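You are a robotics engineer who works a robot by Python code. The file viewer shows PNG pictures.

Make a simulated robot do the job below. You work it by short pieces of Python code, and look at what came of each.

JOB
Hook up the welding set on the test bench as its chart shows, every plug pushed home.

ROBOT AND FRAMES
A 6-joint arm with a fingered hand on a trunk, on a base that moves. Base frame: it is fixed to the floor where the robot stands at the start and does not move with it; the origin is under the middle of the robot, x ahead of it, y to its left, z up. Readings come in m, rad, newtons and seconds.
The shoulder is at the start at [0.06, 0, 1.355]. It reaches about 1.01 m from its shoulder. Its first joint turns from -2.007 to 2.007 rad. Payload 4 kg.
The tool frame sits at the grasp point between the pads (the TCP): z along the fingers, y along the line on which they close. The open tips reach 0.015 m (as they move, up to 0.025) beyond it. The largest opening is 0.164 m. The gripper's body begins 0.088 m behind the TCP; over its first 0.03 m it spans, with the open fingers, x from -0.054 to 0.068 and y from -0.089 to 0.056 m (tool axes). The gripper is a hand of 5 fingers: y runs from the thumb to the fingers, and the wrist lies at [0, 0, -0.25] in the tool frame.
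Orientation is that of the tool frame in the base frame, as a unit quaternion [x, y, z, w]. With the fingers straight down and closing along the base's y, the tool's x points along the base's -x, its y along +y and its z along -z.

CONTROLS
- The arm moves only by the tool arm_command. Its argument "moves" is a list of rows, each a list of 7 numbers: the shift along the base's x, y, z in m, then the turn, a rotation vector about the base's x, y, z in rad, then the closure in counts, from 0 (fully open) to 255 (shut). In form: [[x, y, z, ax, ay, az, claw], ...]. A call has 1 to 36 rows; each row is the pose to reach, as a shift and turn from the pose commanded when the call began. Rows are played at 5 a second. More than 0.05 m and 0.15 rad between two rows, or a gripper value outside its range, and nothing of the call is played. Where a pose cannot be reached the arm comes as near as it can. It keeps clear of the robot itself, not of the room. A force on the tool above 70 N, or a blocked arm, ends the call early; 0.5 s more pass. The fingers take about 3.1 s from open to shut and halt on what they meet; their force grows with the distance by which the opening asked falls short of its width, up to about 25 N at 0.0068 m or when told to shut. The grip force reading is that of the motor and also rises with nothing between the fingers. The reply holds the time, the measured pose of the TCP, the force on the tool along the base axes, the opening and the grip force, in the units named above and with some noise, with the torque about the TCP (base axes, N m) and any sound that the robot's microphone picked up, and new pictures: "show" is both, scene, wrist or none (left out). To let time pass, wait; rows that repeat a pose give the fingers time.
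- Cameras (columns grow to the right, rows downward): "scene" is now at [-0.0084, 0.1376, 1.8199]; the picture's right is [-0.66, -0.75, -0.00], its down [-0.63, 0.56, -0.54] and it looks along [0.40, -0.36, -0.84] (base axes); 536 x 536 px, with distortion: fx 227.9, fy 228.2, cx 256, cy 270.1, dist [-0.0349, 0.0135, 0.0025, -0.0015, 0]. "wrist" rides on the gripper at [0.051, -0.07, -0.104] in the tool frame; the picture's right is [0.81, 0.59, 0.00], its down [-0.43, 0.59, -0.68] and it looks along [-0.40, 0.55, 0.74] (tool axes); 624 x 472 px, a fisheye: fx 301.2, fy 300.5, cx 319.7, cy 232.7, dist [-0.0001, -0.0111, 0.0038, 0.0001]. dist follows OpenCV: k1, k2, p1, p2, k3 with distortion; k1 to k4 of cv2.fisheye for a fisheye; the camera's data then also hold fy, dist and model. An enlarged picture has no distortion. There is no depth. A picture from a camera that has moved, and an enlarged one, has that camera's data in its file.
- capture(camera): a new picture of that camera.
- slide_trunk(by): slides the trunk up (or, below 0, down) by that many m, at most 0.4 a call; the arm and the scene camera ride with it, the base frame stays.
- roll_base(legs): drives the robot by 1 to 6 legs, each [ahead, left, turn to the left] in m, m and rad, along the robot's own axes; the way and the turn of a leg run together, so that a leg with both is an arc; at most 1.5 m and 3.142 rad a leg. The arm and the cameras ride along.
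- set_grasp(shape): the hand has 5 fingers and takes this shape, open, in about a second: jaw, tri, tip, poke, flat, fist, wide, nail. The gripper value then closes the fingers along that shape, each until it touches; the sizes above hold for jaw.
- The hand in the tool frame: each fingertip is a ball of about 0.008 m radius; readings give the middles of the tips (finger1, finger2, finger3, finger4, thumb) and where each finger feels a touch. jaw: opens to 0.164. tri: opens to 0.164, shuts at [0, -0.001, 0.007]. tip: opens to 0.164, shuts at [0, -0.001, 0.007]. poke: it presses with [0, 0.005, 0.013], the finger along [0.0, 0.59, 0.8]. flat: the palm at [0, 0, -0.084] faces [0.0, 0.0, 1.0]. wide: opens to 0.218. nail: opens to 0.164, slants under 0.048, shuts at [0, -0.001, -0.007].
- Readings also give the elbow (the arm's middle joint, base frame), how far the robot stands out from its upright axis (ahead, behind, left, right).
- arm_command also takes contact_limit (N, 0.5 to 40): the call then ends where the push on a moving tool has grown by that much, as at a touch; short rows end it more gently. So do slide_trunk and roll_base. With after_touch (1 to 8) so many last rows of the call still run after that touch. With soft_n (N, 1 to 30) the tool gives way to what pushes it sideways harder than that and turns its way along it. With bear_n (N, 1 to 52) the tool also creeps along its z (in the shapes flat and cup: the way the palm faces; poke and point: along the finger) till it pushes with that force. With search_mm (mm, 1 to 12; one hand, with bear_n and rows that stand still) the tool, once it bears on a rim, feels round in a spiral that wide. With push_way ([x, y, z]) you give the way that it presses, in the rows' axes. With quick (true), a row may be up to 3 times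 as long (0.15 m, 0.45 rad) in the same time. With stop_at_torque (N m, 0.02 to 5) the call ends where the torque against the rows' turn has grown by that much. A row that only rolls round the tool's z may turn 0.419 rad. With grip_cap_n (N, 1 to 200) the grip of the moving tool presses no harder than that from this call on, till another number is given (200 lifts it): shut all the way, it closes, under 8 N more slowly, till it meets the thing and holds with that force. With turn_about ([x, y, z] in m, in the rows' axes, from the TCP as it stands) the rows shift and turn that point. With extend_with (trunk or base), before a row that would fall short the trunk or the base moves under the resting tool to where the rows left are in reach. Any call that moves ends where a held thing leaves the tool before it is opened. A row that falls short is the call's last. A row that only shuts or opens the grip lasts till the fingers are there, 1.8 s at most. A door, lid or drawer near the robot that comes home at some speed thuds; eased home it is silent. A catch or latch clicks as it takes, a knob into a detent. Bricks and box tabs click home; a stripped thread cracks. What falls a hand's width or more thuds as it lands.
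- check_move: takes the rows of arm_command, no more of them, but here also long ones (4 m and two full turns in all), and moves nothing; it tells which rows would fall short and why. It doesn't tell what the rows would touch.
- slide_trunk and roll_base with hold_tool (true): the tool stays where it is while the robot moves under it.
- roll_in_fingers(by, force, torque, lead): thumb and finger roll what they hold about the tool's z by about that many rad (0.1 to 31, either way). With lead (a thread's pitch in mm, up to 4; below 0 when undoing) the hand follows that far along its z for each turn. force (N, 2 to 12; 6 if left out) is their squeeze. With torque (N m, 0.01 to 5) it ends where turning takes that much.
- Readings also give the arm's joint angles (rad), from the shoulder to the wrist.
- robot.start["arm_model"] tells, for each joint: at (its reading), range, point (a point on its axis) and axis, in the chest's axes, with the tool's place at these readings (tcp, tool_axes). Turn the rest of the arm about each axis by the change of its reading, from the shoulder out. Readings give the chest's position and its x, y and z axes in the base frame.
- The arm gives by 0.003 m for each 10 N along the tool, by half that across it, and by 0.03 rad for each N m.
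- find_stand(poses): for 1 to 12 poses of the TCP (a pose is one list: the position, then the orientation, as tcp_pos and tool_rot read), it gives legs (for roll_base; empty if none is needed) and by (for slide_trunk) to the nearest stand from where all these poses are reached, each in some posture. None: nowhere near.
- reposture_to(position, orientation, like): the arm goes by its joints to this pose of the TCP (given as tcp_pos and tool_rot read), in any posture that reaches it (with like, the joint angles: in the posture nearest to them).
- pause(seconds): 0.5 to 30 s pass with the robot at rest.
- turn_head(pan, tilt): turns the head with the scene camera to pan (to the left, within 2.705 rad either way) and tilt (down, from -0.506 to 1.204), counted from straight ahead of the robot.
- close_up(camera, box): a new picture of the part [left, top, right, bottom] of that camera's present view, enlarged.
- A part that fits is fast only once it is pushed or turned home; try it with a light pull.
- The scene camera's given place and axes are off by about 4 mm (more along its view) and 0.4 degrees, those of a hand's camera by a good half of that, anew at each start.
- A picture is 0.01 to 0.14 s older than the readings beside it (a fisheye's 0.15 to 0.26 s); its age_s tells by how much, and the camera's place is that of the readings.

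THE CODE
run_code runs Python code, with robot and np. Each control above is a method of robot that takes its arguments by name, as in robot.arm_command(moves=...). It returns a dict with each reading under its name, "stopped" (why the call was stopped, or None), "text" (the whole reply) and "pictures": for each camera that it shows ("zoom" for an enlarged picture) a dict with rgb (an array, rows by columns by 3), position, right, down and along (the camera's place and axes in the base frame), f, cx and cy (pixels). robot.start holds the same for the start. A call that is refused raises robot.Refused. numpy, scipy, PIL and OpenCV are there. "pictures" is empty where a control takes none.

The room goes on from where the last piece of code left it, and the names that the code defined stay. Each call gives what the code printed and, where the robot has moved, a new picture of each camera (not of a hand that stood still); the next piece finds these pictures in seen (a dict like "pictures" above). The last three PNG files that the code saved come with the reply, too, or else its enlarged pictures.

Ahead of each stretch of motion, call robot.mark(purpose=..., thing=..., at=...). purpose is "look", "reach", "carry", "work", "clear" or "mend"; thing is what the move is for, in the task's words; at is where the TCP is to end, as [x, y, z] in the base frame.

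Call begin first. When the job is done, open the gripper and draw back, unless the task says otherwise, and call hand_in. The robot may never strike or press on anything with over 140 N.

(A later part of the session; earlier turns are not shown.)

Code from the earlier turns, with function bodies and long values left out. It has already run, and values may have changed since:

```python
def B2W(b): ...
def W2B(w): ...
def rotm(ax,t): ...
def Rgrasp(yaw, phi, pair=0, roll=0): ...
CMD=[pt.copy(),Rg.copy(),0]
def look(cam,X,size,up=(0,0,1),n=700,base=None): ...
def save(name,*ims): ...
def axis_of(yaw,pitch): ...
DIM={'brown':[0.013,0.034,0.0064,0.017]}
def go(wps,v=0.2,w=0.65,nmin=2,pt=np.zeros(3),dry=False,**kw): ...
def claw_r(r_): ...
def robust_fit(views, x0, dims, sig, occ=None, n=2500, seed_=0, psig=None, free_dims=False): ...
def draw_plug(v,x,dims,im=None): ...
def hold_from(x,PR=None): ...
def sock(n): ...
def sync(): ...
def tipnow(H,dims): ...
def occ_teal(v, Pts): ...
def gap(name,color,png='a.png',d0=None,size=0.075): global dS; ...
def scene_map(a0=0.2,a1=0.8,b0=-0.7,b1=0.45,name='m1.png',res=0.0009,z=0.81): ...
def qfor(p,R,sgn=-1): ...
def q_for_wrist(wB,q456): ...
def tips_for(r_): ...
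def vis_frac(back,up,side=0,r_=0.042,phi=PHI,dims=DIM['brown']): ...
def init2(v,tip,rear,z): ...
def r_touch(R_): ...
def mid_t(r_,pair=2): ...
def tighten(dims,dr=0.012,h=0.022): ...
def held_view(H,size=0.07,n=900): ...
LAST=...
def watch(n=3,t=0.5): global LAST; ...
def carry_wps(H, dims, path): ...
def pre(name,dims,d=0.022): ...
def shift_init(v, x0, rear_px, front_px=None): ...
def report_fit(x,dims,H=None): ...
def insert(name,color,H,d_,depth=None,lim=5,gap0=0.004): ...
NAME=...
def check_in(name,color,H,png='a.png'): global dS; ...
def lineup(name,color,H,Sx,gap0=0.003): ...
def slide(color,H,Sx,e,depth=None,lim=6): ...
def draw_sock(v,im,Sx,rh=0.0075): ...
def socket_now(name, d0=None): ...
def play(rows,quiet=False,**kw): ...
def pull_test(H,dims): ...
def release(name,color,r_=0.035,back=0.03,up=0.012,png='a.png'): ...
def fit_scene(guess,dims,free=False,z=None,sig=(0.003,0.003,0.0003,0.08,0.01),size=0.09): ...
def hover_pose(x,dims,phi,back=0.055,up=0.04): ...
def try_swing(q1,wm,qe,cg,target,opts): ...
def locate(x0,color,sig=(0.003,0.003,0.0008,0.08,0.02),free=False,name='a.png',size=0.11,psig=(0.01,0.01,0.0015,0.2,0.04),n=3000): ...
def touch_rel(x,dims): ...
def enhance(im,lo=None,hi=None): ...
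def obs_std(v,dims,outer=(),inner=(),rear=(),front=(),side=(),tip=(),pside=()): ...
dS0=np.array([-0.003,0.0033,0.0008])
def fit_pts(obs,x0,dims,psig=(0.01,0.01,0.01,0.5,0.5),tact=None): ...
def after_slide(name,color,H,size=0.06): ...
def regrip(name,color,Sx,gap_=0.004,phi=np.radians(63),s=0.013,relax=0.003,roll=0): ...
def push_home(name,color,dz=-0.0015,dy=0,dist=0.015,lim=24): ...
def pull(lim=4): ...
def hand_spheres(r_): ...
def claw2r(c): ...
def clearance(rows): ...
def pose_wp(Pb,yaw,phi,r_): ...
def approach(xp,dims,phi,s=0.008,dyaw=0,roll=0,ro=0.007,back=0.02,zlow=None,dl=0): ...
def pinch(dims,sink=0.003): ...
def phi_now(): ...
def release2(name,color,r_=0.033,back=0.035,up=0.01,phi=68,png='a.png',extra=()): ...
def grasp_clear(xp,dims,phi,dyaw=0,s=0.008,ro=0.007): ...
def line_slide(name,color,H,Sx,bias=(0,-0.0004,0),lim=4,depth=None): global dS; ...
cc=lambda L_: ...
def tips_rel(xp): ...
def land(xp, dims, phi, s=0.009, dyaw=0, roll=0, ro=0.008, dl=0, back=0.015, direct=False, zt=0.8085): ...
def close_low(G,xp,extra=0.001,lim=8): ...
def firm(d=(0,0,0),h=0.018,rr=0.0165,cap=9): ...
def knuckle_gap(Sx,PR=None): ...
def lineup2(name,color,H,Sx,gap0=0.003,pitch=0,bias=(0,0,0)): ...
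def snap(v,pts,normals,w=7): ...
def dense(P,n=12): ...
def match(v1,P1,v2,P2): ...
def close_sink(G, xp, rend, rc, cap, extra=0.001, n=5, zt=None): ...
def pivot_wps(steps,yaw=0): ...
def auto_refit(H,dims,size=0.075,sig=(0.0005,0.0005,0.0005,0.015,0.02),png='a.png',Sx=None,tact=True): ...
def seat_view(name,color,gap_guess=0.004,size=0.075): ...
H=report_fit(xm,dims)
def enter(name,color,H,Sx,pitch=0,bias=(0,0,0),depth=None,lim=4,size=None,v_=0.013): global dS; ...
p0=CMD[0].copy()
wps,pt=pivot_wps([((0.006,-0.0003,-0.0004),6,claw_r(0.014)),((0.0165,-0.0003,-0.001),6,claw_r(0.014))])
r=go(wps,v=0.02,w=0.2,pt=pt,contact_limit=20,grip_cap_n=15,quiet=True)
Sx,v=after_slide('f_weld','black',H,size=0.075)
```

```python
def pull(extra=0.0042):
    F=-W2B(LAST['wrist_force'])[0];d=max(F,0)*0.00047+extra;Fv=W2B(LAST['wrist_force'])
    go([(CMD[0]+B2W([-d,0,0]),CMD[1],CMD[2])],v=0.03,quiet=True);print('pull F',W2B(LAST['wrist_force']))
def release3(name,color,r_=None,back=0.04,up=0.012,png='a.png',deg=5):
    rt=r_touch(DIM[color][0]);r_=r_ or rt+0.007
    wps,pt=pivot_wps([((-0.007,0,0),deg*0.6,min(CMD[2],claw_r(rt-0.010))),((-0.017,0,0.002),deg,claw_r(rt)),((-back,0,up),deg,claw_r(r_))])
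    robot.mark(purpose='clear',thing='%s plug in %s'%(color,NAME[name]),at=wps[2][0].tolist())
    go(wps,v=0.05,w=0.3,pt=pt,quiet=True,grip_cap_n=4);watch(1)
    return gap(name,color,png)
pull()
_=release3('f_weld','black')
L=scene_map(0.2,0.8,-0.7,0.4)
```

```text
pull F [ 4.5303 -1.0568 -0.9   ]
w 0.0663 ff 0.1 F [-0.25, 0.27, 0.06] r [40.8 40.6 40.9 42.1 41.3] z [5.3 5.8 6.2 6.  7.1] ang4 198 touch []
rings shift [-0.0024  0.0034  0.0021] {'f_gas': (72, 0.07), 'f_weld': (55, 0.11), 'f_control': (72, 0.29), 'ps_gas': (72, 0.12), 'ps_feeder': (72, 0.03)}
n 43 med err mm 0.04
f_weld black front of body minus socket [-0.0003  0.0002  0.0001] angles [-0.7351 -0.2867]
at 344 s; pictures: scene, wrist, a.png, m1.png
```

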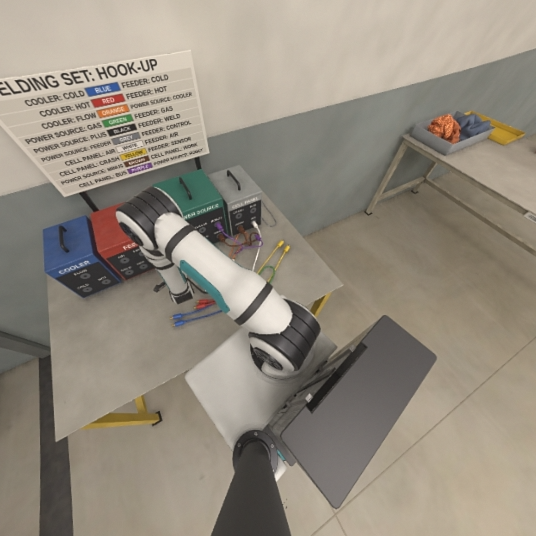

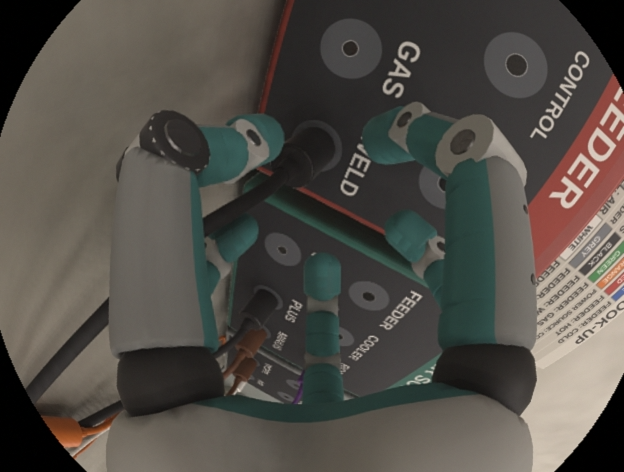

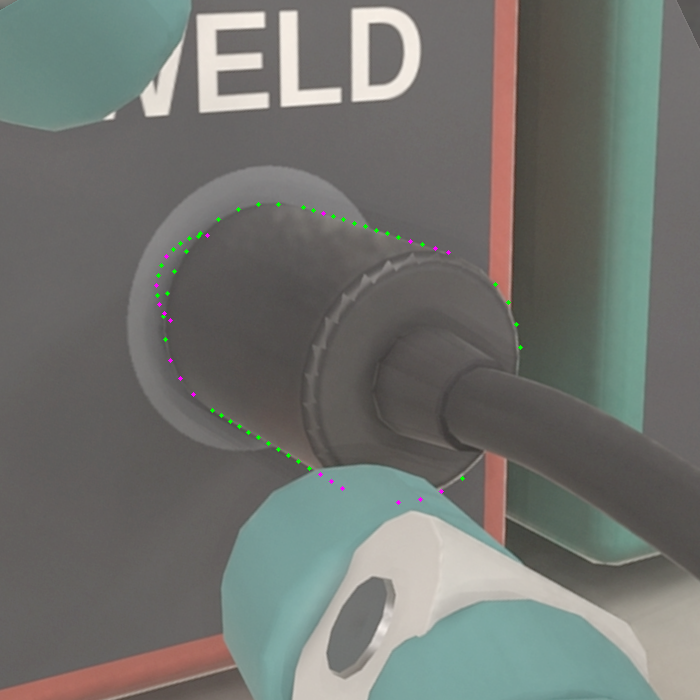

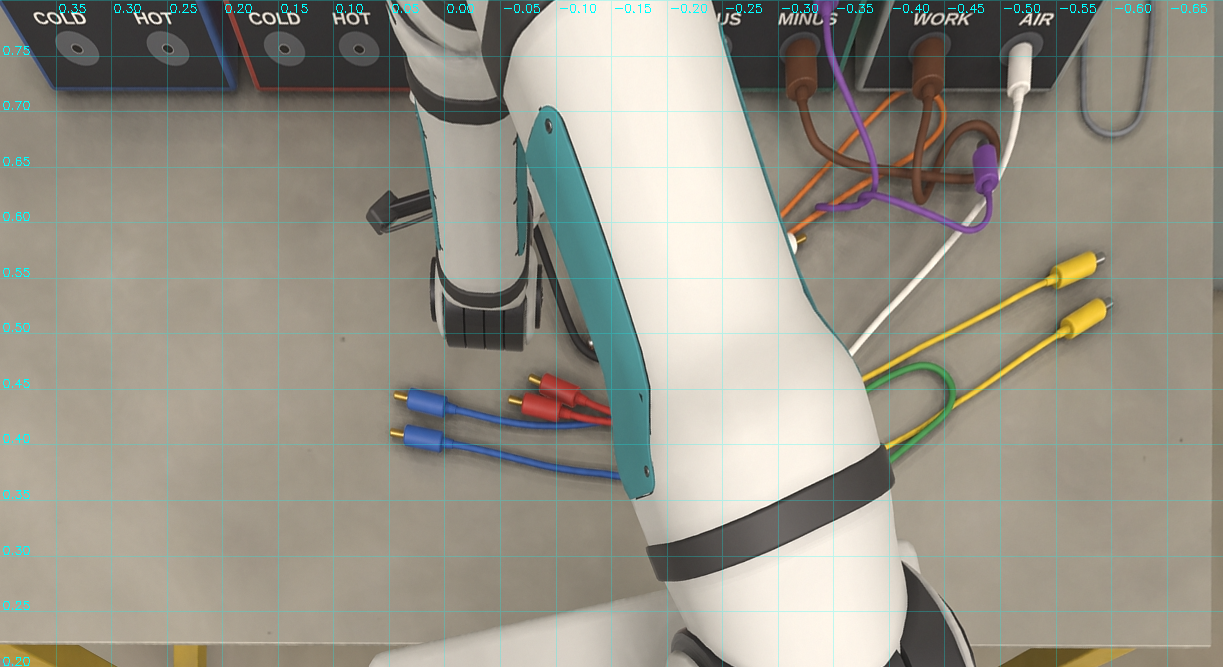

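```python
dims=DIM['blue']
xA,dA,i1=fit_scene((0.439,0.017,78),dims);xB,dB,i2=fit_scene((0.406,0.02,79),dims);print(xA,np.degrees(xA[3]),xB,np.degrees(xB[3]));save('a.png',i1,i2)
for ph in (42,46,50):print(ph,grasp_clear(xA,dims,np.radians(ph)))
for n in ('f_cold','cool_cold','cool_hot'):
    for ph in (44,55,65):R=Rgrasp(0,np.radians(ph),2);print(n,ph,qfor(B2W(sock(n)+[-0.03,0,0.01]),R))
L=scene_map(0.32,0.52,-0.2,0.1,res=0.0003)
```

```text
n 70 med err mm 0.09
n 71 med err mm 0.09
[ 0.4345 -0.0006  0.8089  1.3118 -0.0119] 75.16289068962561 [ 0.4032  0.0024  0.8089  1.3614 -0.0159] 78.00063220234401
42 (array([-0.0026,  0.2021]), array([-0.0263,  0.9324,  2.2331, -1.0446, -0.7477,  0.5955]))
46 (array([-0.0026,  0.2032]), array([ 0.0116,  0.9661,  2.2301, -1.0602, -0.8314,  0.5604]))
50 (array([-0.0035,  0.2044]), array([ 0.0487,  1.0034,  2.222 , -1.0822, -0.9127,  0.5302]))
f_cold 44 [-0.4569  1.0795  1.5401  1.3124 -0.4642 -0.1333]
f_cold 55 [-0.4929  1.1306  1.5776  1.0232 -0.6748  0.1788]
f_cold 65 [-0.52    1.2041  1.5707  0.9063 -0.884   0.3144]
cool_cold 44 [-0.6592  1.376   0.8884  2.034  -0.6389 -0.7869]
cool_cold 55 [-0.6949  1.4028  0.9446  1.656  -0.7075 -0.4169]
cool_cold 65 [-0.7211  1.4645  0.9345  1.4198 -0.8319 -0.1976]
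cool_hot 44 [-0.5806  1.2108  1.2389  1.7359 -0.5277 -0.4977]
cool_hot 55 [-0.6171  1.2509  1.281   1.3672 -0.6678 -0.1215]
cool_hot 65 [-0.6441  1.3168  1.2734  1.1794 -0.8384  0.0678]
at 344 s; pictures: a.png, m1.png
```

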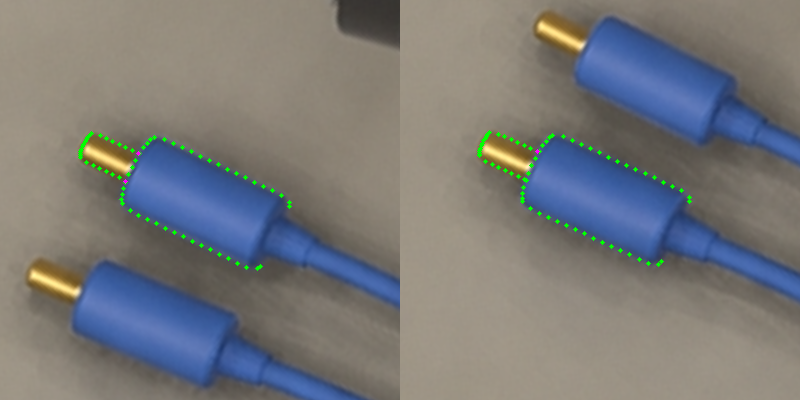

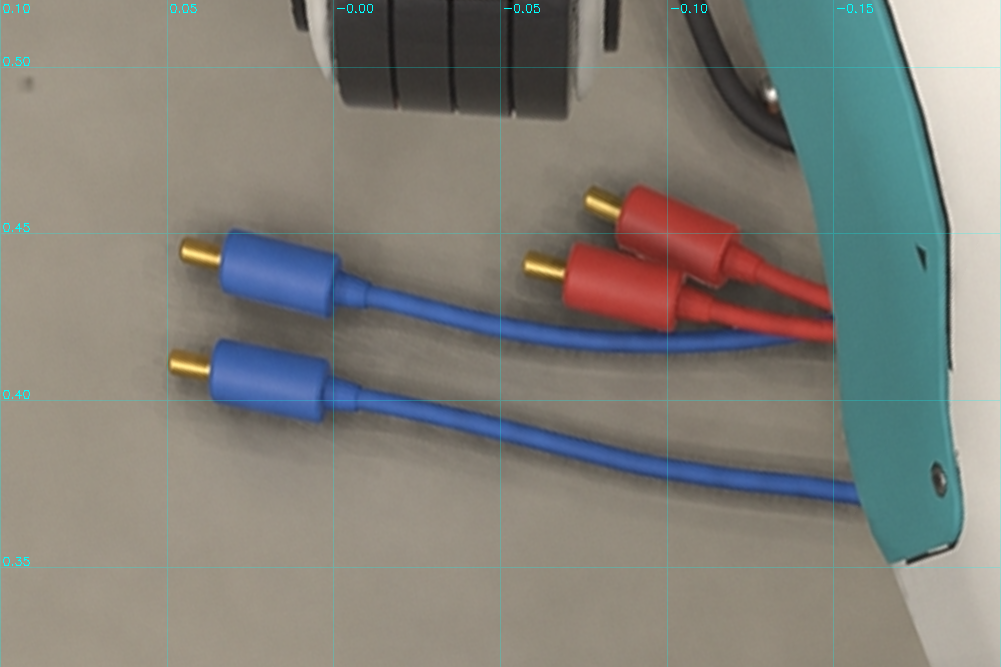

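```python
xs=xA.copy();xs[:3]+=[-0.002,0.003,0];xs[4]=0
xh=xs.copy();xh[3]+=np.radians(5)
hp=hover_pose(xh,dims,np.radians(46),back=0.04,up=0.045)
sync()
wps=[(CMD[0]+B2W([-0.04,0.002,0.025]),CMD[1],claw_r(0.038)),pose_wp((0.51,-0.045,0.885),42,55,0.036),hp]
rows=go(wps,v=0.2,w=0.65,dry=True);print(clearance(rows).min(0))
robot.mark(purpose='reach',thing='blue plug',at=B2W(xs[:3]).tolist())
go(wps,v=0.2,w=0.65,quiet=True,grip_cap_n=200);watch(1)
xp,v=locate(xs,'blue')
xm2,v2=locate(np.r_[xB[:3]+[-0.002,0.003,0],xB[3],0],'blue',name='b.png')
```

```text
rows 14 maxerr 9.935035915944945e-06 margins [1.6716 1.099  0.171  1.5331 0.247  2.3633] min|q6| 0.8033792125090373 end [ 0.1397  0.8208  2.3115 -1.3292 -0.8034  0.6386]
[0.0423 0.0362]
w 0.0555 ff 0.0 F [-0.09, 0.44, -0.22] r [35.3 35.7 36.2 35.2 35. ] z [6.4 5.5 6.5 7.5 7.1] ang4 199 touch []
n 47 med err mm 0.03
blue [0.4325 0.0007 0.8093] [75.9042  0.3666] [0.009  0.034  0.0034 0.014 ]
n 64 med err mm 0.02
blue [0.4012 0.0043 0.8091] [78.8404  0.0368] [0.009  0.034  0.0034 0.014 ]
at 348 s; pictures: scene, wrist, a.png, b.png
```

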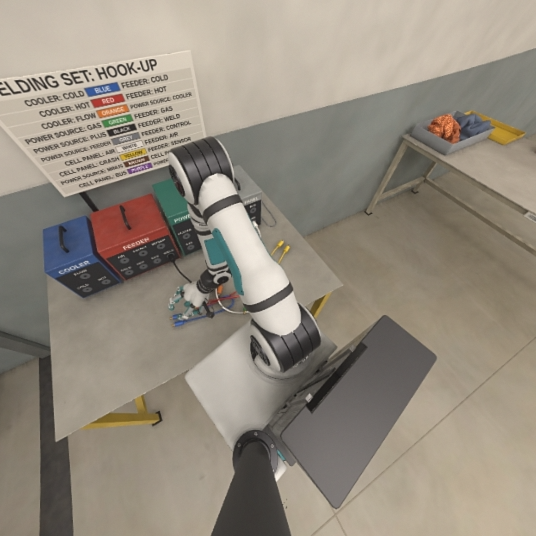

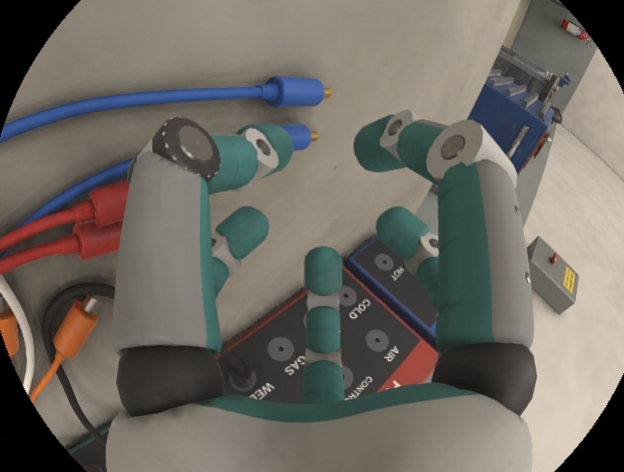

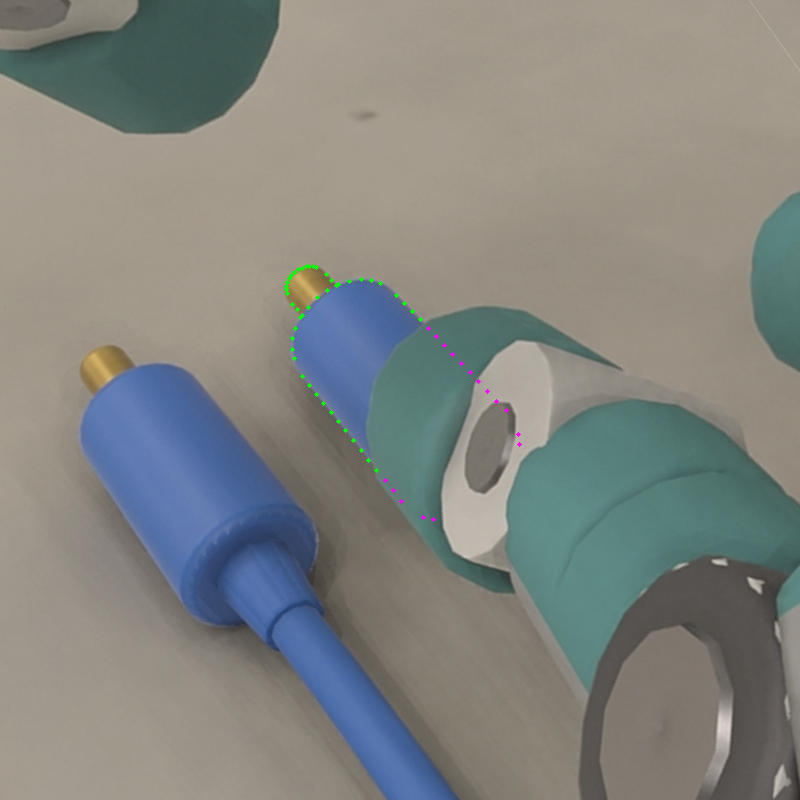

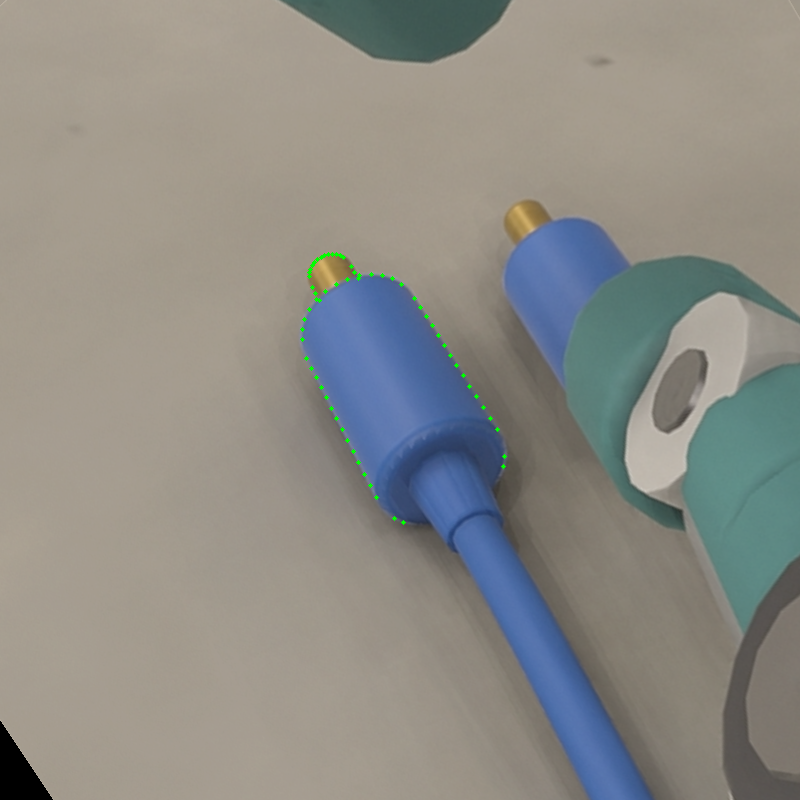

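```python
def land_side(xp,dims,phi,side=+1,s=0.008,dyaw=0,r0=0.041,zt=0.8075,sweep=0.015,dl=0):
    # side=+1: neighbour on the left (thumb side); the tips come down on a slant toward it
    rt=r_touch(dims[0]);f=W2B(axis_of(xp[3],0));l=np.array([-f[1],f[0],0]);R=Rgrasp(xp[3]+dyaw,phi,2,0);fh=W2B(axis_of(xp[3]+dyaw,0))
    M=xp[:3]+s*f+(dl-0.0015)*l-0.809*(r0-rt)*np.cos(phi)*fh;M[2]=zt
    w=lambda Pb,r_:(B2W(Pb)-R@mid_t(r_),R,claw_r(r_))
    sync();go([w(M-side*(sweep+0.001)*l-0.004*fh+[0,0,0.023],r0),w(M-side*(sweep-0.005)*l+[0,0,0.0125],r0),w(M+[0,0,0.006],r0)],v=0.05,w=0.4,quiet=True,grip_cap_n=4)
    r=go([w(M+[0,0,-0.002],r0)],v=0.02,contact_limit=3,quiet=True)
    if r['stopped']:sync()
    tips_rel(xp);return dict(R=R,M=M,rt=rt,phi=phi,zt=zt)
xp[4]=0
G=land_side(xp,dims,np.radians(47),+1,s=0.008,dyaw=np.radians(4))
watch(1);xq,v=locate(xp,'blue',sig=(0.002,0.002,0.0008,0.05,0.02),size=0.13);tips_rel(xq)
```

```text
STOPPED stopped in row 3: the force on the tool changed by as much as was asked; the commanded pose now lies on the row's line, as far along as the tool got
tips (s,l,z) [[1.6, -26.1, 809.9], [-0.3, 21.6, 809.6]] r [41.6 40.7 41.1 40.6 40.2] F [0.7, 0.0, 1.6] touch z [None, None, None, None, np.float64(801.3)]
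w 0.0668 ff 0.0 F [0.39, 0.36, 0.85] r [41.6 40.7 41.9 40.6 41. ] z [6.2 6.  5.9 6.1 6.6] ang4 198 touch [0, 0, 0, 0, 1]
n 58 med err mm 0.03
blue [ 0.4322 -0.0009  0.8105] [76.0448 -0.003 ] [0.009  0.034  0.0034 0.014 ]
tips (s,l,z) [[3.2, -26.2, 810.1], [0.4, 21.3, 809.5]] r [41.6 40.7 41.9 40.6 41. ] F [0.6, -0.9, 0.2] touch z [None, None, None, None, np.float64(801.3)]
at 352 s; pictures: scene, wrist, a.png
```

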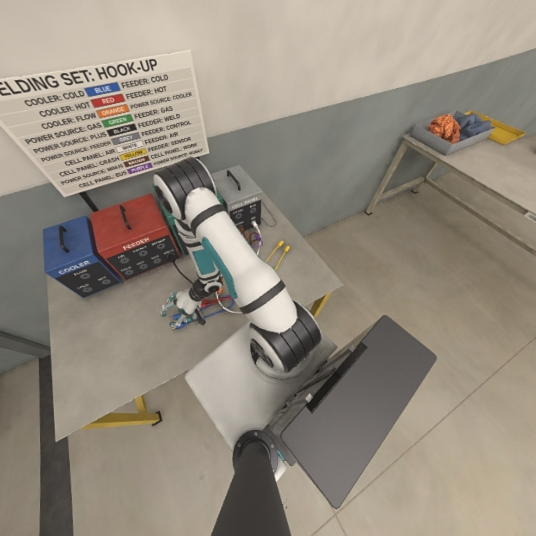

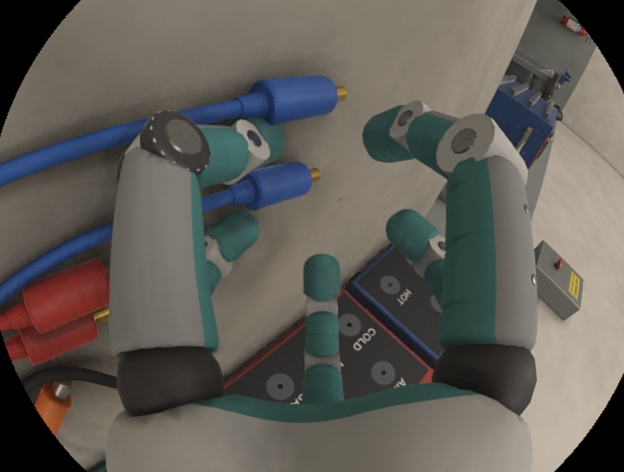

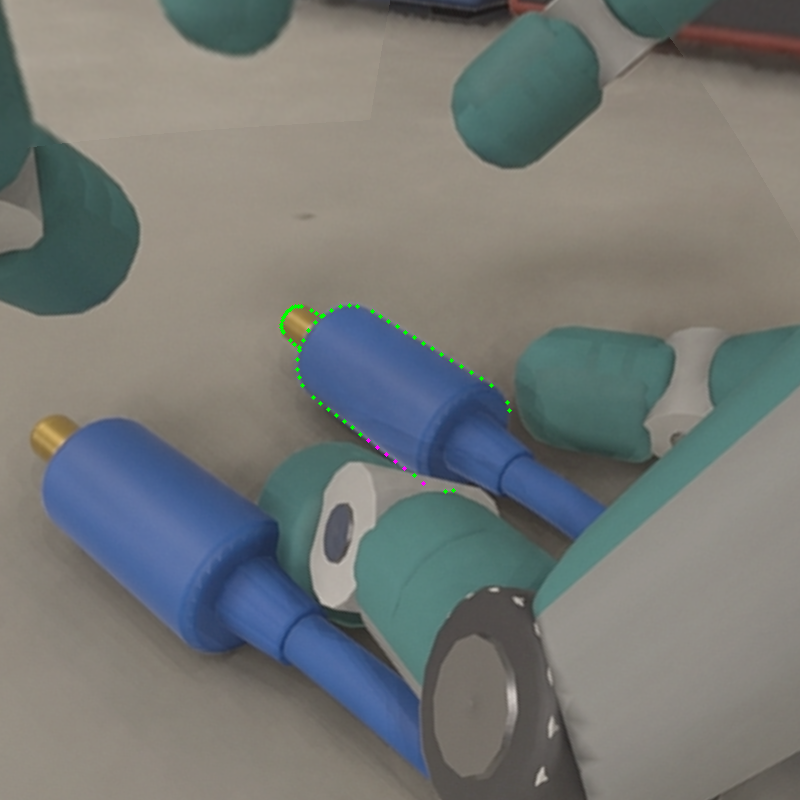

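```python
def close2(xp,dims,cap=10,extra=0.0013,rc=0.0145,pitch_to=None):
    sync();R=CMD[1];T=np.array(LAST['fingertips']);r0=np.hypot(T[3:,0],T[3:,1]).mean();rt=r_touch(dims[0])
    seq=[(r_,r_) for r_ in np.arange(r0-0.004,rt+0.001,-0.004)]+[(rt-0.001,rt-0.001),(rt-0.005,rt-0.003),(rt-0.009,rt-0.005),(rc,rt-0.006),(rc,rt-0.0062),(rc,rt-0.0062)]
    rows=[[0,0,-(W2B(R@(mid_t(re)-mid_t(r0)))[2]+extra),0,0,0,claw_r(rc_)] for rc_,re in seq]
    play(rows,grip_cap_n=cap,quiet=True);watch(1);tips_rel(xp)
close2(xq,dims)
H=hold_from(xq);v,x0=held_view(H,size=0.07,n=900);save('a.png',draw_plug(v,x0,dims,enhance(v['rgb'])))
```

```text
w 0.0252 ff 7.3 F [-0.22, -0.24, 0.32] r [ 7.5 10.9 11.  22.7 19.3] z [0.9 2.9 3.4 4.  6.7] ang4 185 touch [0, 0, 0, 1, 1]
tips (s,l,z) [[14.1, -18.7, 811.0], [13.8, 9.6, 808.6]] r [ 7.5 10.9 11.  22.7 19.3] F [-0.8, -0.5, 0.4] touch z [None, None, None, np.float64(810.4), np.float64(808.0)]
at 354 s; pictures: scene, wrist, a.png
```

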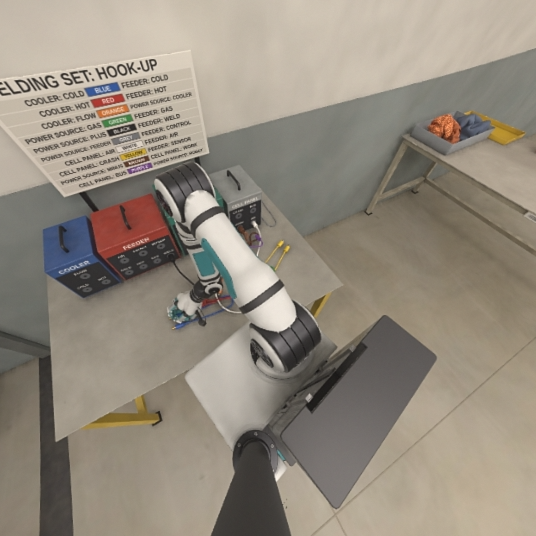

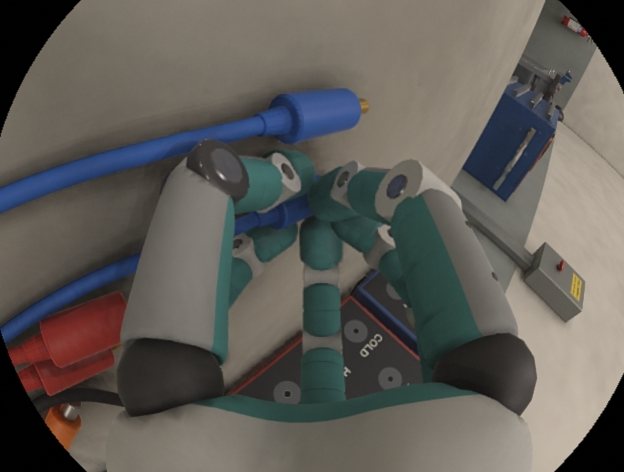

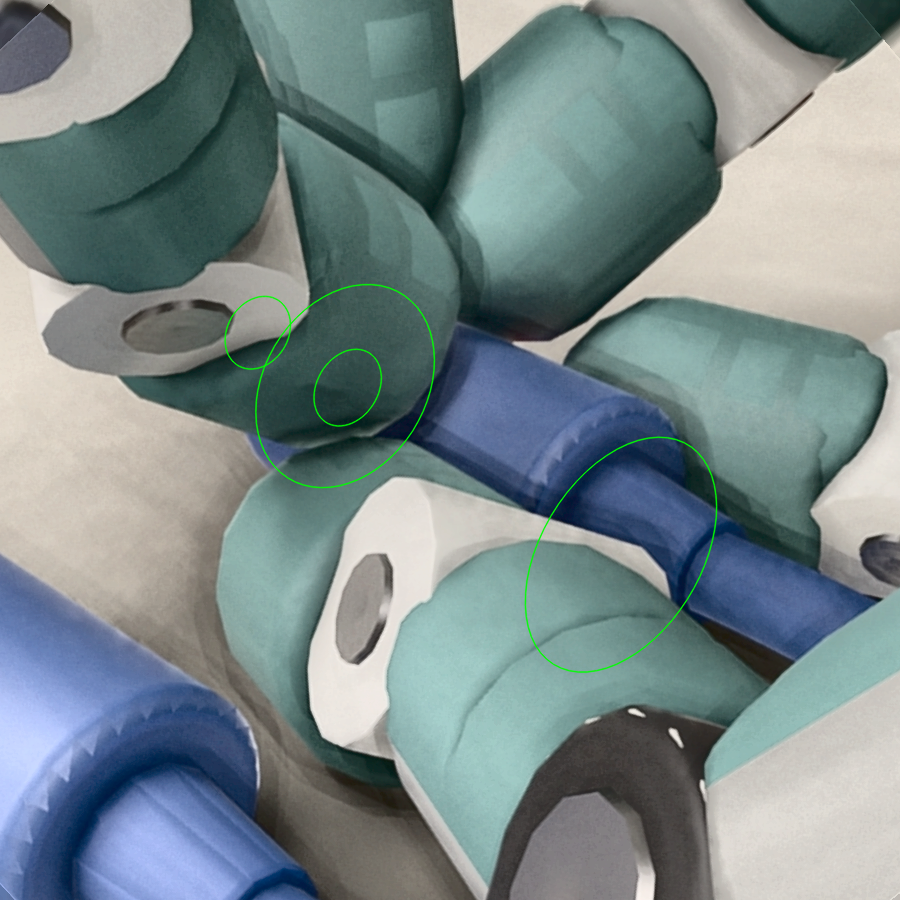

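```python
obs=obs_std(v,dims,outer=[(520,490),(535,455),(565,420),(600,401)],inner=[(538,500),(553,462),(582,430),(620,412)],rear=[(635,397),(662,410),(680,440),(684,470)],front=[(247,432),(255,452),(268,466)],side=[(460,325),(510,343),(570,368),(610,386)])
xi=shift_init(v,x0,(595,510),(335,372))
xa=fit_pts(obs,xi,dims);report_fit(xa,dims)
xm=fit_pts(obs,xi,dims,tact=(-0.0018,0.0005));H=report_fit(xm,dims);touch_rel(xm,dims)
save('a.png',draw_plug(v,xm,dims,enhance(v['rgb'])))
```

```text
rms 0.96 sd [0.0008 0.0005 0.0004 0.0098 0.0077]
plug [0.4373 0.004  0.8099] [80.0252 -2.9552] tips s [14.5 23.  17.6  7.1  8.8] radial [17.5 22.1 17.5 15.5 12.8] phi_eff 50
rms 0.94 sd [0.0006 0.0004 0.0003 0.008  0.0079]
plug [0.4369 0.0037 0.8101] [79.8257 -2.9728] tips s [14.8 23.3 17.9  7.4  9. ] radial [17.2 21.9 17.4 15.8 12.5] phi_eff 50
tips (s,l,u) [[14.8, 8.9, 14.8], [23.3, 2.3, 21.7], [17.9, -9.5, 14.6], [7.4, -15.7, 1.3], [9.0, 12.5, -1.1]]
touch (s,l,u) [None, None, None, [9.1, -10.3, 0.7], [8.9, 7.5, -1.7]]
at 354 s; pictures: a.png
```

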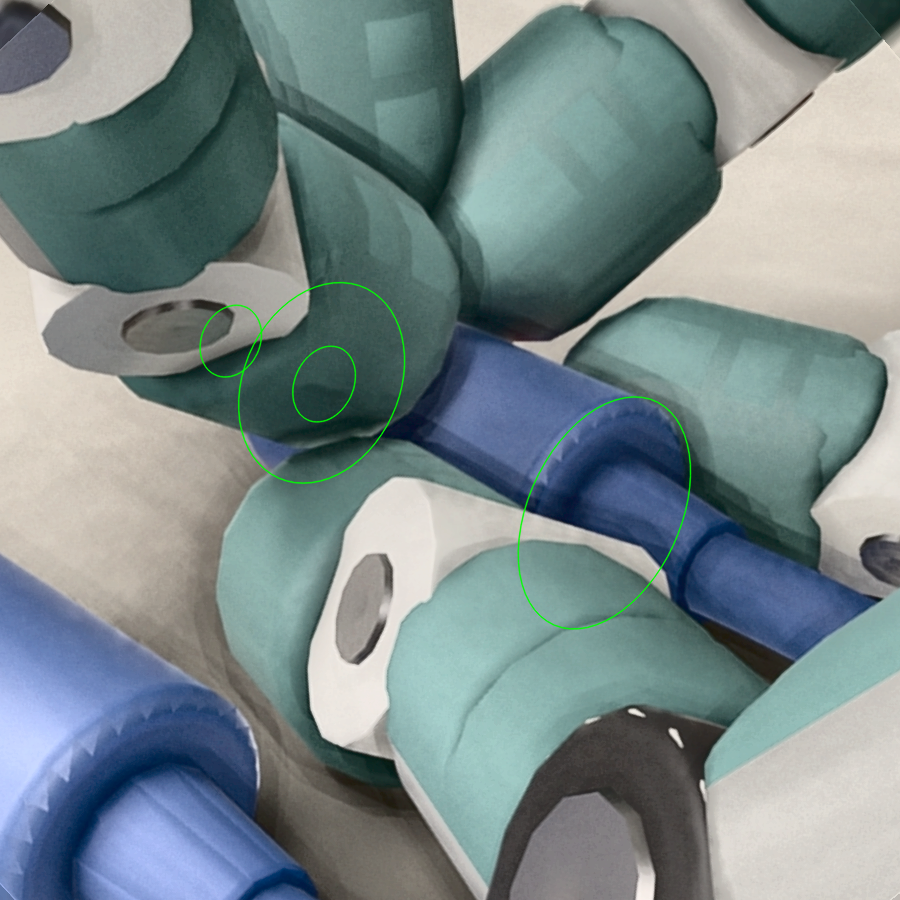

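```python
def seat_down(yaw,dz=0.002,deg=4):
    sync();T=np.array(LAST['fingertips']);pt=T[4];M=CMD[0]+CMD[1]@pt;R=rotm(axis_of(yaw,0),np.radians(deg))@CMD[1]
    go([(M+[0,0,-dz]-R@pt,R,CMD[2])],v=0.008,w=0.15,pt=pt,quiet=True)
seat_down(xm[3]);watch(1);tips_rel(xm)
v,x0=held_view(H,size=0.07,n=900)
xn,_,im=robust_fit([v],x0,dims,(0.0007,0.0007,0.001,0.02,0.03),occ=occ_teal,psig=(0.001,0.001,0.002,0.04,0.06),n=1500);touch_rel(xn,dims)
save('a.png',draw_plug(v,x0,dims,enhance(im[0])))
```

```text
w 0.0255 ff 9.7 F [0.16, -0.76, 5.24] r [ 7.5 10.6  9.7 21.2 19.6] z [0.9 2.7 3.7 4.  5.1] ang4 179 touch [1, 0, 1, 1, 1]
tips (s,l,z) [[9.3, -17.8, 812.5], [7.8, 11.5, 811.0]] r [ 7.5 10.6  9.7 21.2 19.6] F [-0.2, -1.6, 5.3] touch z [np.float64(821.6), None, np.float64(819.6), np.float64(811.3), np.float64(810.6)]
n 11 med err mm 0.02
tips (s,l,u) [[15.2, 7.2, 13.8], [23.0, -0.8, 20.3], [18.4, -9.7, 13.0], [8.7, -16.6, 0.9], [8.5, 12.7, -0.6]]
touch (s,l,u) [[18.4, 5.5, 10.6], None, [21.9, -7.2, 8.7], [8.2, -10.9, -0.3], [8.5, 6.8, -0.9]]
at 356 s; pictures: scene, wrist, a.png
```

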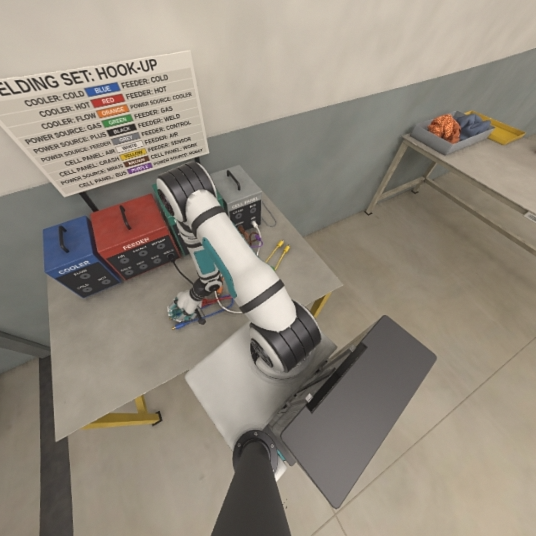

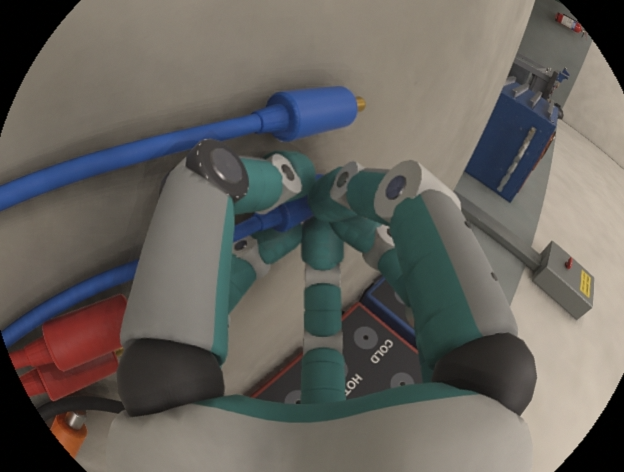

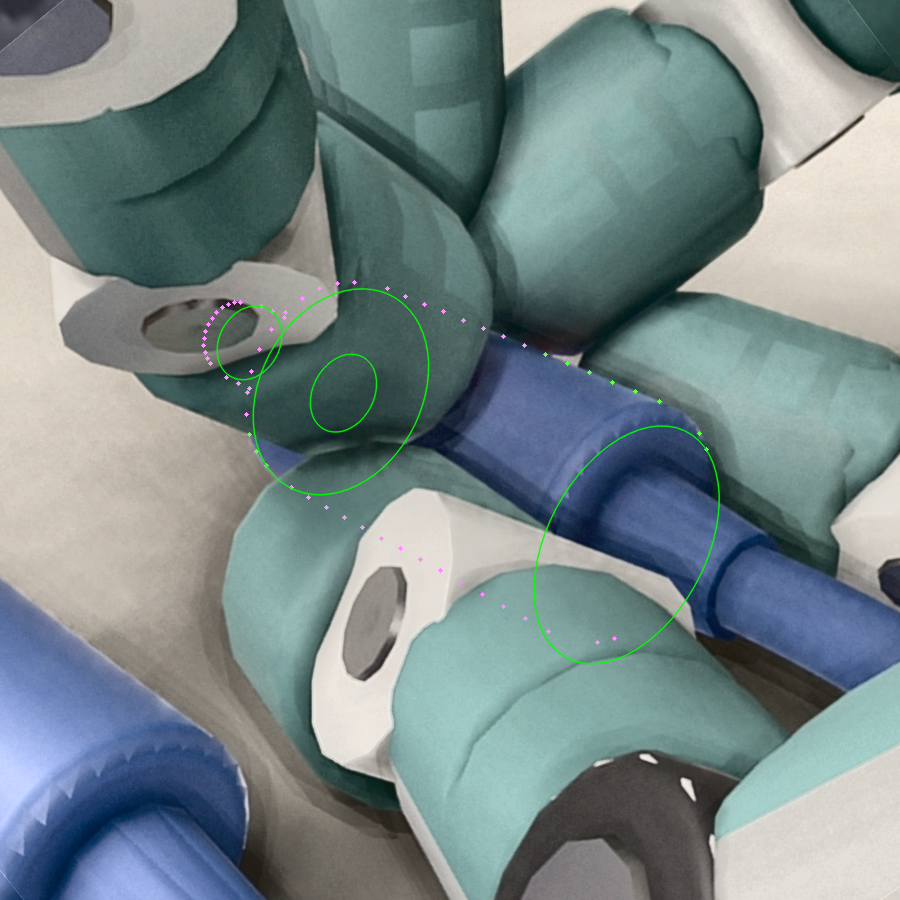

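```python
H=hold_from(xn)
robot.mark(purpose='carry',thing='blue plug to FEEDER COLD socket',at=B2W(pre('f_cold',dims,0.016)).tolist())
sync()
wps=carry_wps(H,dims,[((0.44,0.012,0.823),79,-2),((0.475,0.055,0.83),64,0),((0.55,0.11,0.837),35,0),((0.62,0.133,0.851),8,0),(pre('f_cold',dims,0.016),0,0)])
rows=go(wps,v=0.13,w=0.5,pt=H[0],dry=True);print(clearance(rows).min(0))
go(wps,v=0.13,w=0.5,pt=H[0],quiet=True,grip_cap_n=9.5);watch(1)
v,x0=held_view(H,size=0.06,n=1000);save('a.png',draw_plug(v,x0,dims,enhance(v['rgb'])))
L=scene_map(0.2,0.8,-0.55,0.4)
```

```text
rows 16 maxerr 9.783031480518216e-06 margins [1.4322 1.2842 0.3418 1.6556 0.5103 2.3604] min|q6| 0.617363095703944 end [-0.5212  1.0756  1.6131  1.1946 -0.6202  0.0719]
[0.002  0.0211]
w 0.0249 ff 4.6 F [-0.25, 0.06, -0.17] r [ 9.4 14.  10.3 24.4 21.3] z [3.3 4.1 3.8 5.9 5.8] ang4 189 touch [0, 0, 0, 1, 1]
at 361 s; pictures: scene, wrist, a.png, m1.png
```

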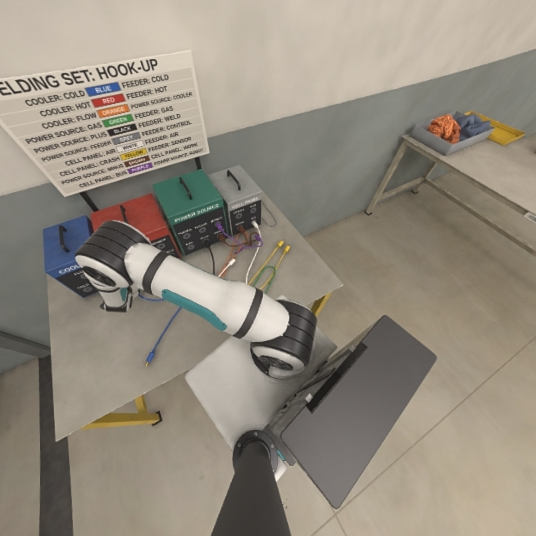

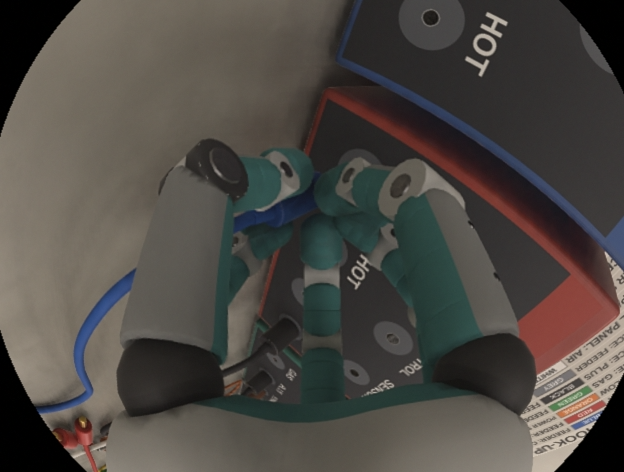

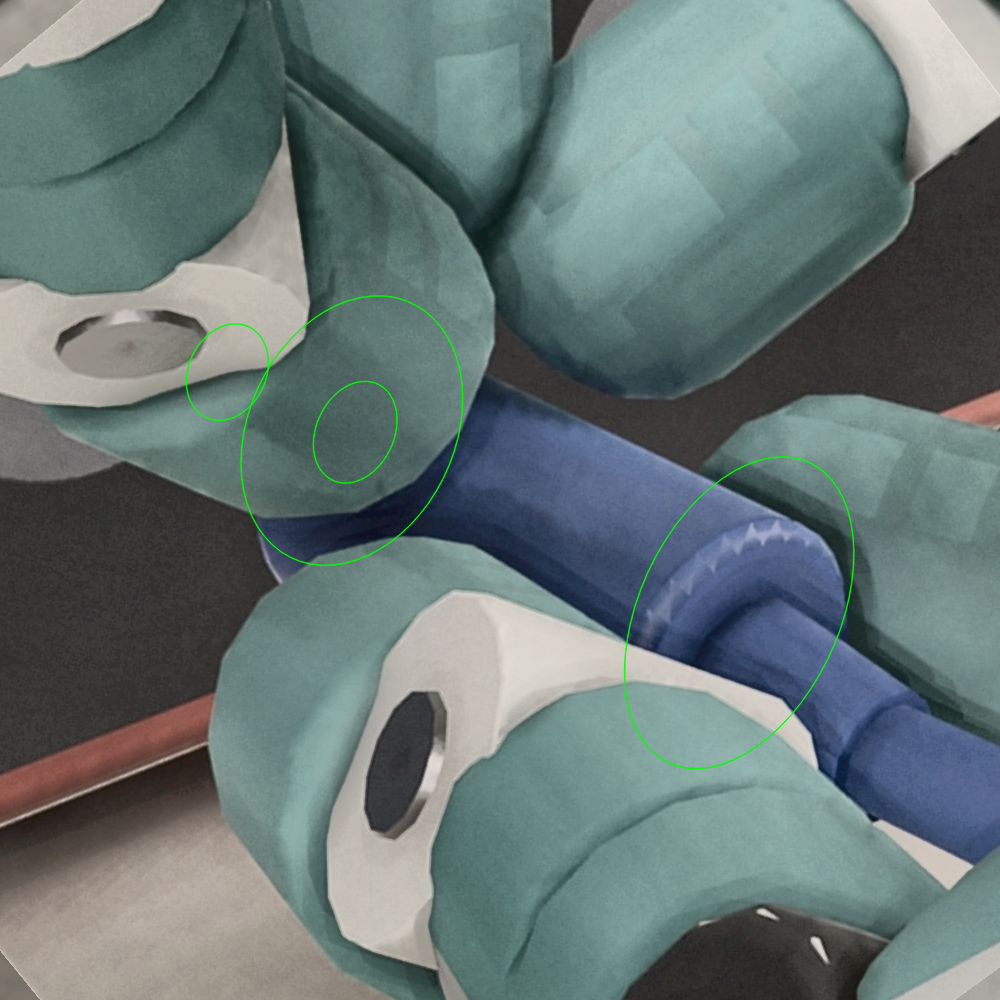

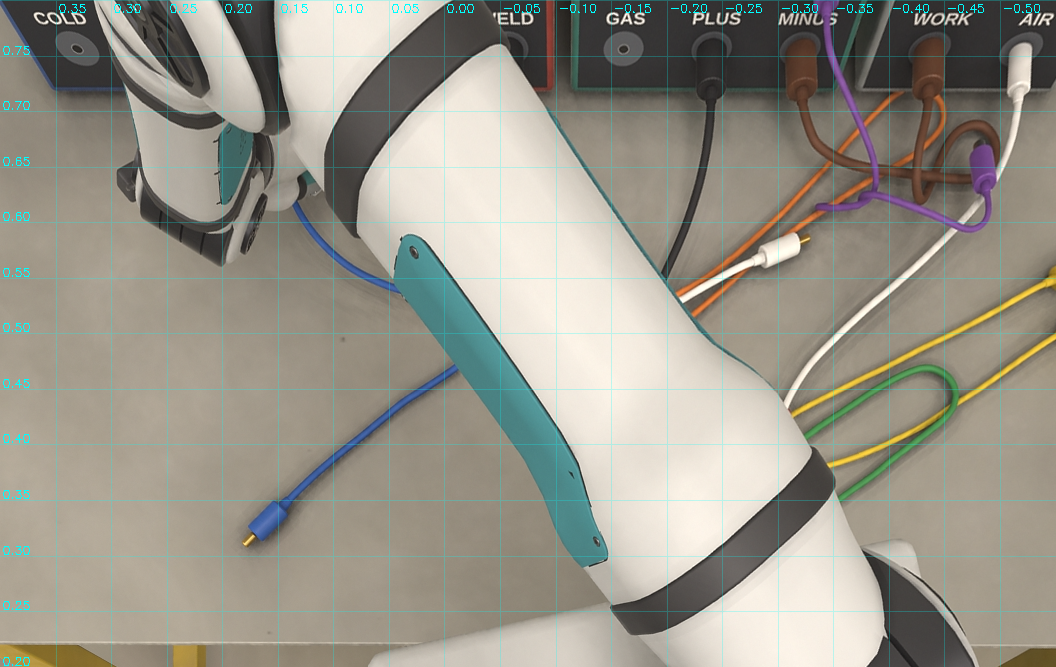

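```python
st=snap(v,[(495,381),(560,413),(630,446),(690,477),(750,503)],(0.45,-0.9))
fr=snap(v,[(259,525),(265,555),(280,578)],[(-1,0),(-0.93,0.37),(-0.75,0.65)]);re=snap(v,[(795,522),(825,545),(843,585),(846,615)],[(0.3,-0.95),(0.8,-0.6),(1,-0.2),(1,0)])
obs=obs_std(v,dims,outer=[(635,625),(655,585),(690,548),(730,525),(765,516)],inner=[(655,640),(675,598),(708,562),(748,541)],rear=re,front=fr,side=st)
xi=shift_init(v,x0,(725,660),(365,470))
xa=fit_pts(obs,xi,dims);report_fit(xa,dims)
xm=fit_pts(obs,xi,dims,tact=(-0.0018,0.0004));H=report_fit(xm,dims);touch_rel(xm,dims)
for x_ in (xa,xm):print('tip',x_[:3]+(dims[1]+dims[3])*W2B(axis_of(*x_[3:])))
Sx=socket_now('f_cold',dS0);print(Sx,knuckle_gap(Sx))
save('a.png',draw_sock(v,draw_plug(v,xm,dims,enhance(v['rgb'])),Sx,0.0042))
```

```text
rms 1.18 sd [0.0007 0.0008 0.0005 0.0112 0.0075]
plug [0.6462 0.1376 0.8525] [-1.1522  0.7411] tips s [19.1 27.7 19.2  8.5  8.8] radial [18.  24.5 18.4 17.4 12.4] phi_eff 49
rms 1.17 sd [0.0004 0.0004 0.0003 0.0082 0.0076]
plug [0.6467 0.137  0.8522] [-0.7783  0.8267] tips s [18.6 27.2 18.7  7.9  8.4] radial [18.5 24.8 18.4 16.8 12.9] phi_eff 49
tips (s,l,u) [[18.6, 9.5, 15.9], [27.2, 0.5, 24.8], [18.7, -9.9, 15.5], [7.9, -16.8, -0.0], [8.4, 12.9, 0.0]]
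touch (s,l,u) [None, None, None, [7.7, -10.9, 0.5], [7.9, 6.4, -0.5]]
tip [0.6942 0.1366 0.8532]
tip [0.6947 0.1363 0.8529]
rings shift [-0.0022  0.0041  0.0022] {'f_control': (72, 0.01)}
own ring [-0.0021  0.0041  0.0032] [(27, 0.01)]
[0.7149 0.1361 0.8582] [38.2 27.4 38.4 49.  48.2]
at 361 s; pictures: a.png
```

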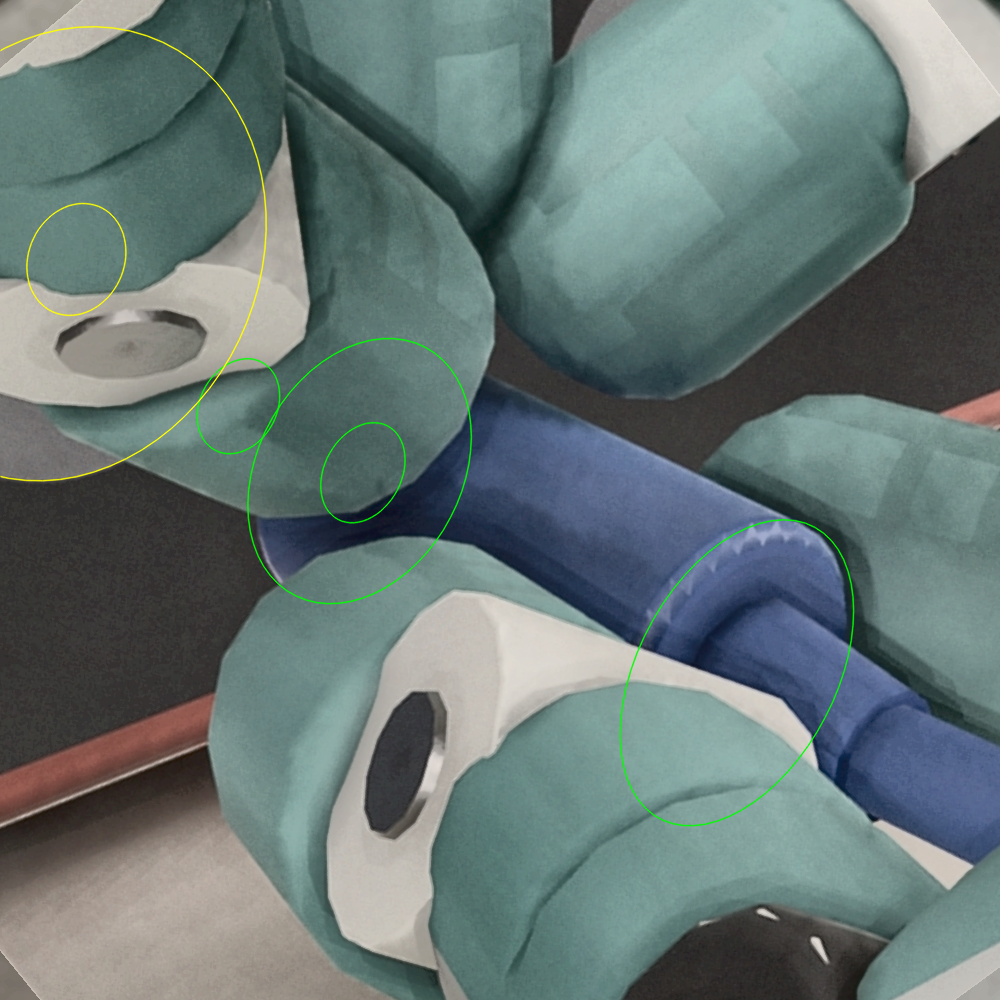

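```python
def creep(name,color,H,gap_to,bias,size=0.06,cap=None,refit=True):
    dims=DIM[color];Sx=socket_now(name);e=tipnow(H,dims)-Sx-np.array(bias);p0=CMD[0].copy();c=-e*[0,1,1];d=-gap_to-e[0]
    kw={} if cap is None else dict(grip_cap_n=cap)
    go([(p0+B2W(c+[d*0.4,0,0]),CMD[1],CMD[2]),(p0+B2W(c+[d,0,0]),CMD[1],CMD[2])],v=0.012,nmin=3,quiet=True,**kw);watch(1)
    Sx=socket_now(name);e2=tipnow(H,dims)-Sx-np.array(bias);print('e before',e,'after',e2)
    return Sx,e2
bias=np.array([0,-0.0005,-0.0002]);dS=Sx-sock('f_cold')
play([[0,0,0,0,0,0,CMD[2]]],grip_cap_n=6,quiet=True)
lineup2('f_cold','blue',H,Sx,gap0=0.007,pitch=1,bias=bias)
Sx=socket_now('f_cold');print('e',tipnow(H,dims)-Sx-bias,knuckle_gap(Sx))
v,x0,xm=auto_refit(H,dims,size=0.06,Sx=Sx)
vv=look('wrist',B2W(Sx),0.07,n=800);save('b.png',draw_sock(vv,enhance(vv['rgb']),Sx,0.0042))
```

```text
finger gaps at lineup [24.6 14.3 24.  36.7 35.5]
w 0.0256 ff 2.8 F [0.24, -0.41, -0.34] r [12.2 14.9 13.8 24.8 21.6] z [4.2 4.1 4.  5.1 7.5] ang4 190 touch [0, 0, 0, 1, 1]
rings shift [0.0002 0.0054 0.0024] {'f_gas': (59, 0.04), 'f_control': (72, 0.07)}
own ring [0.     0.0057 0.0026] [(28, 0.02)]
e [-0.0082 -0.0003  0.0002] [24.9 15.1 24.5 38.  34.9]
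n 16 med err mm 0.02
change tip [-0.7994  0.6434  3.9785] deg [0.4428 5.4232]
at 363 s; pictures: scene, wrist, a.png, b.png
```

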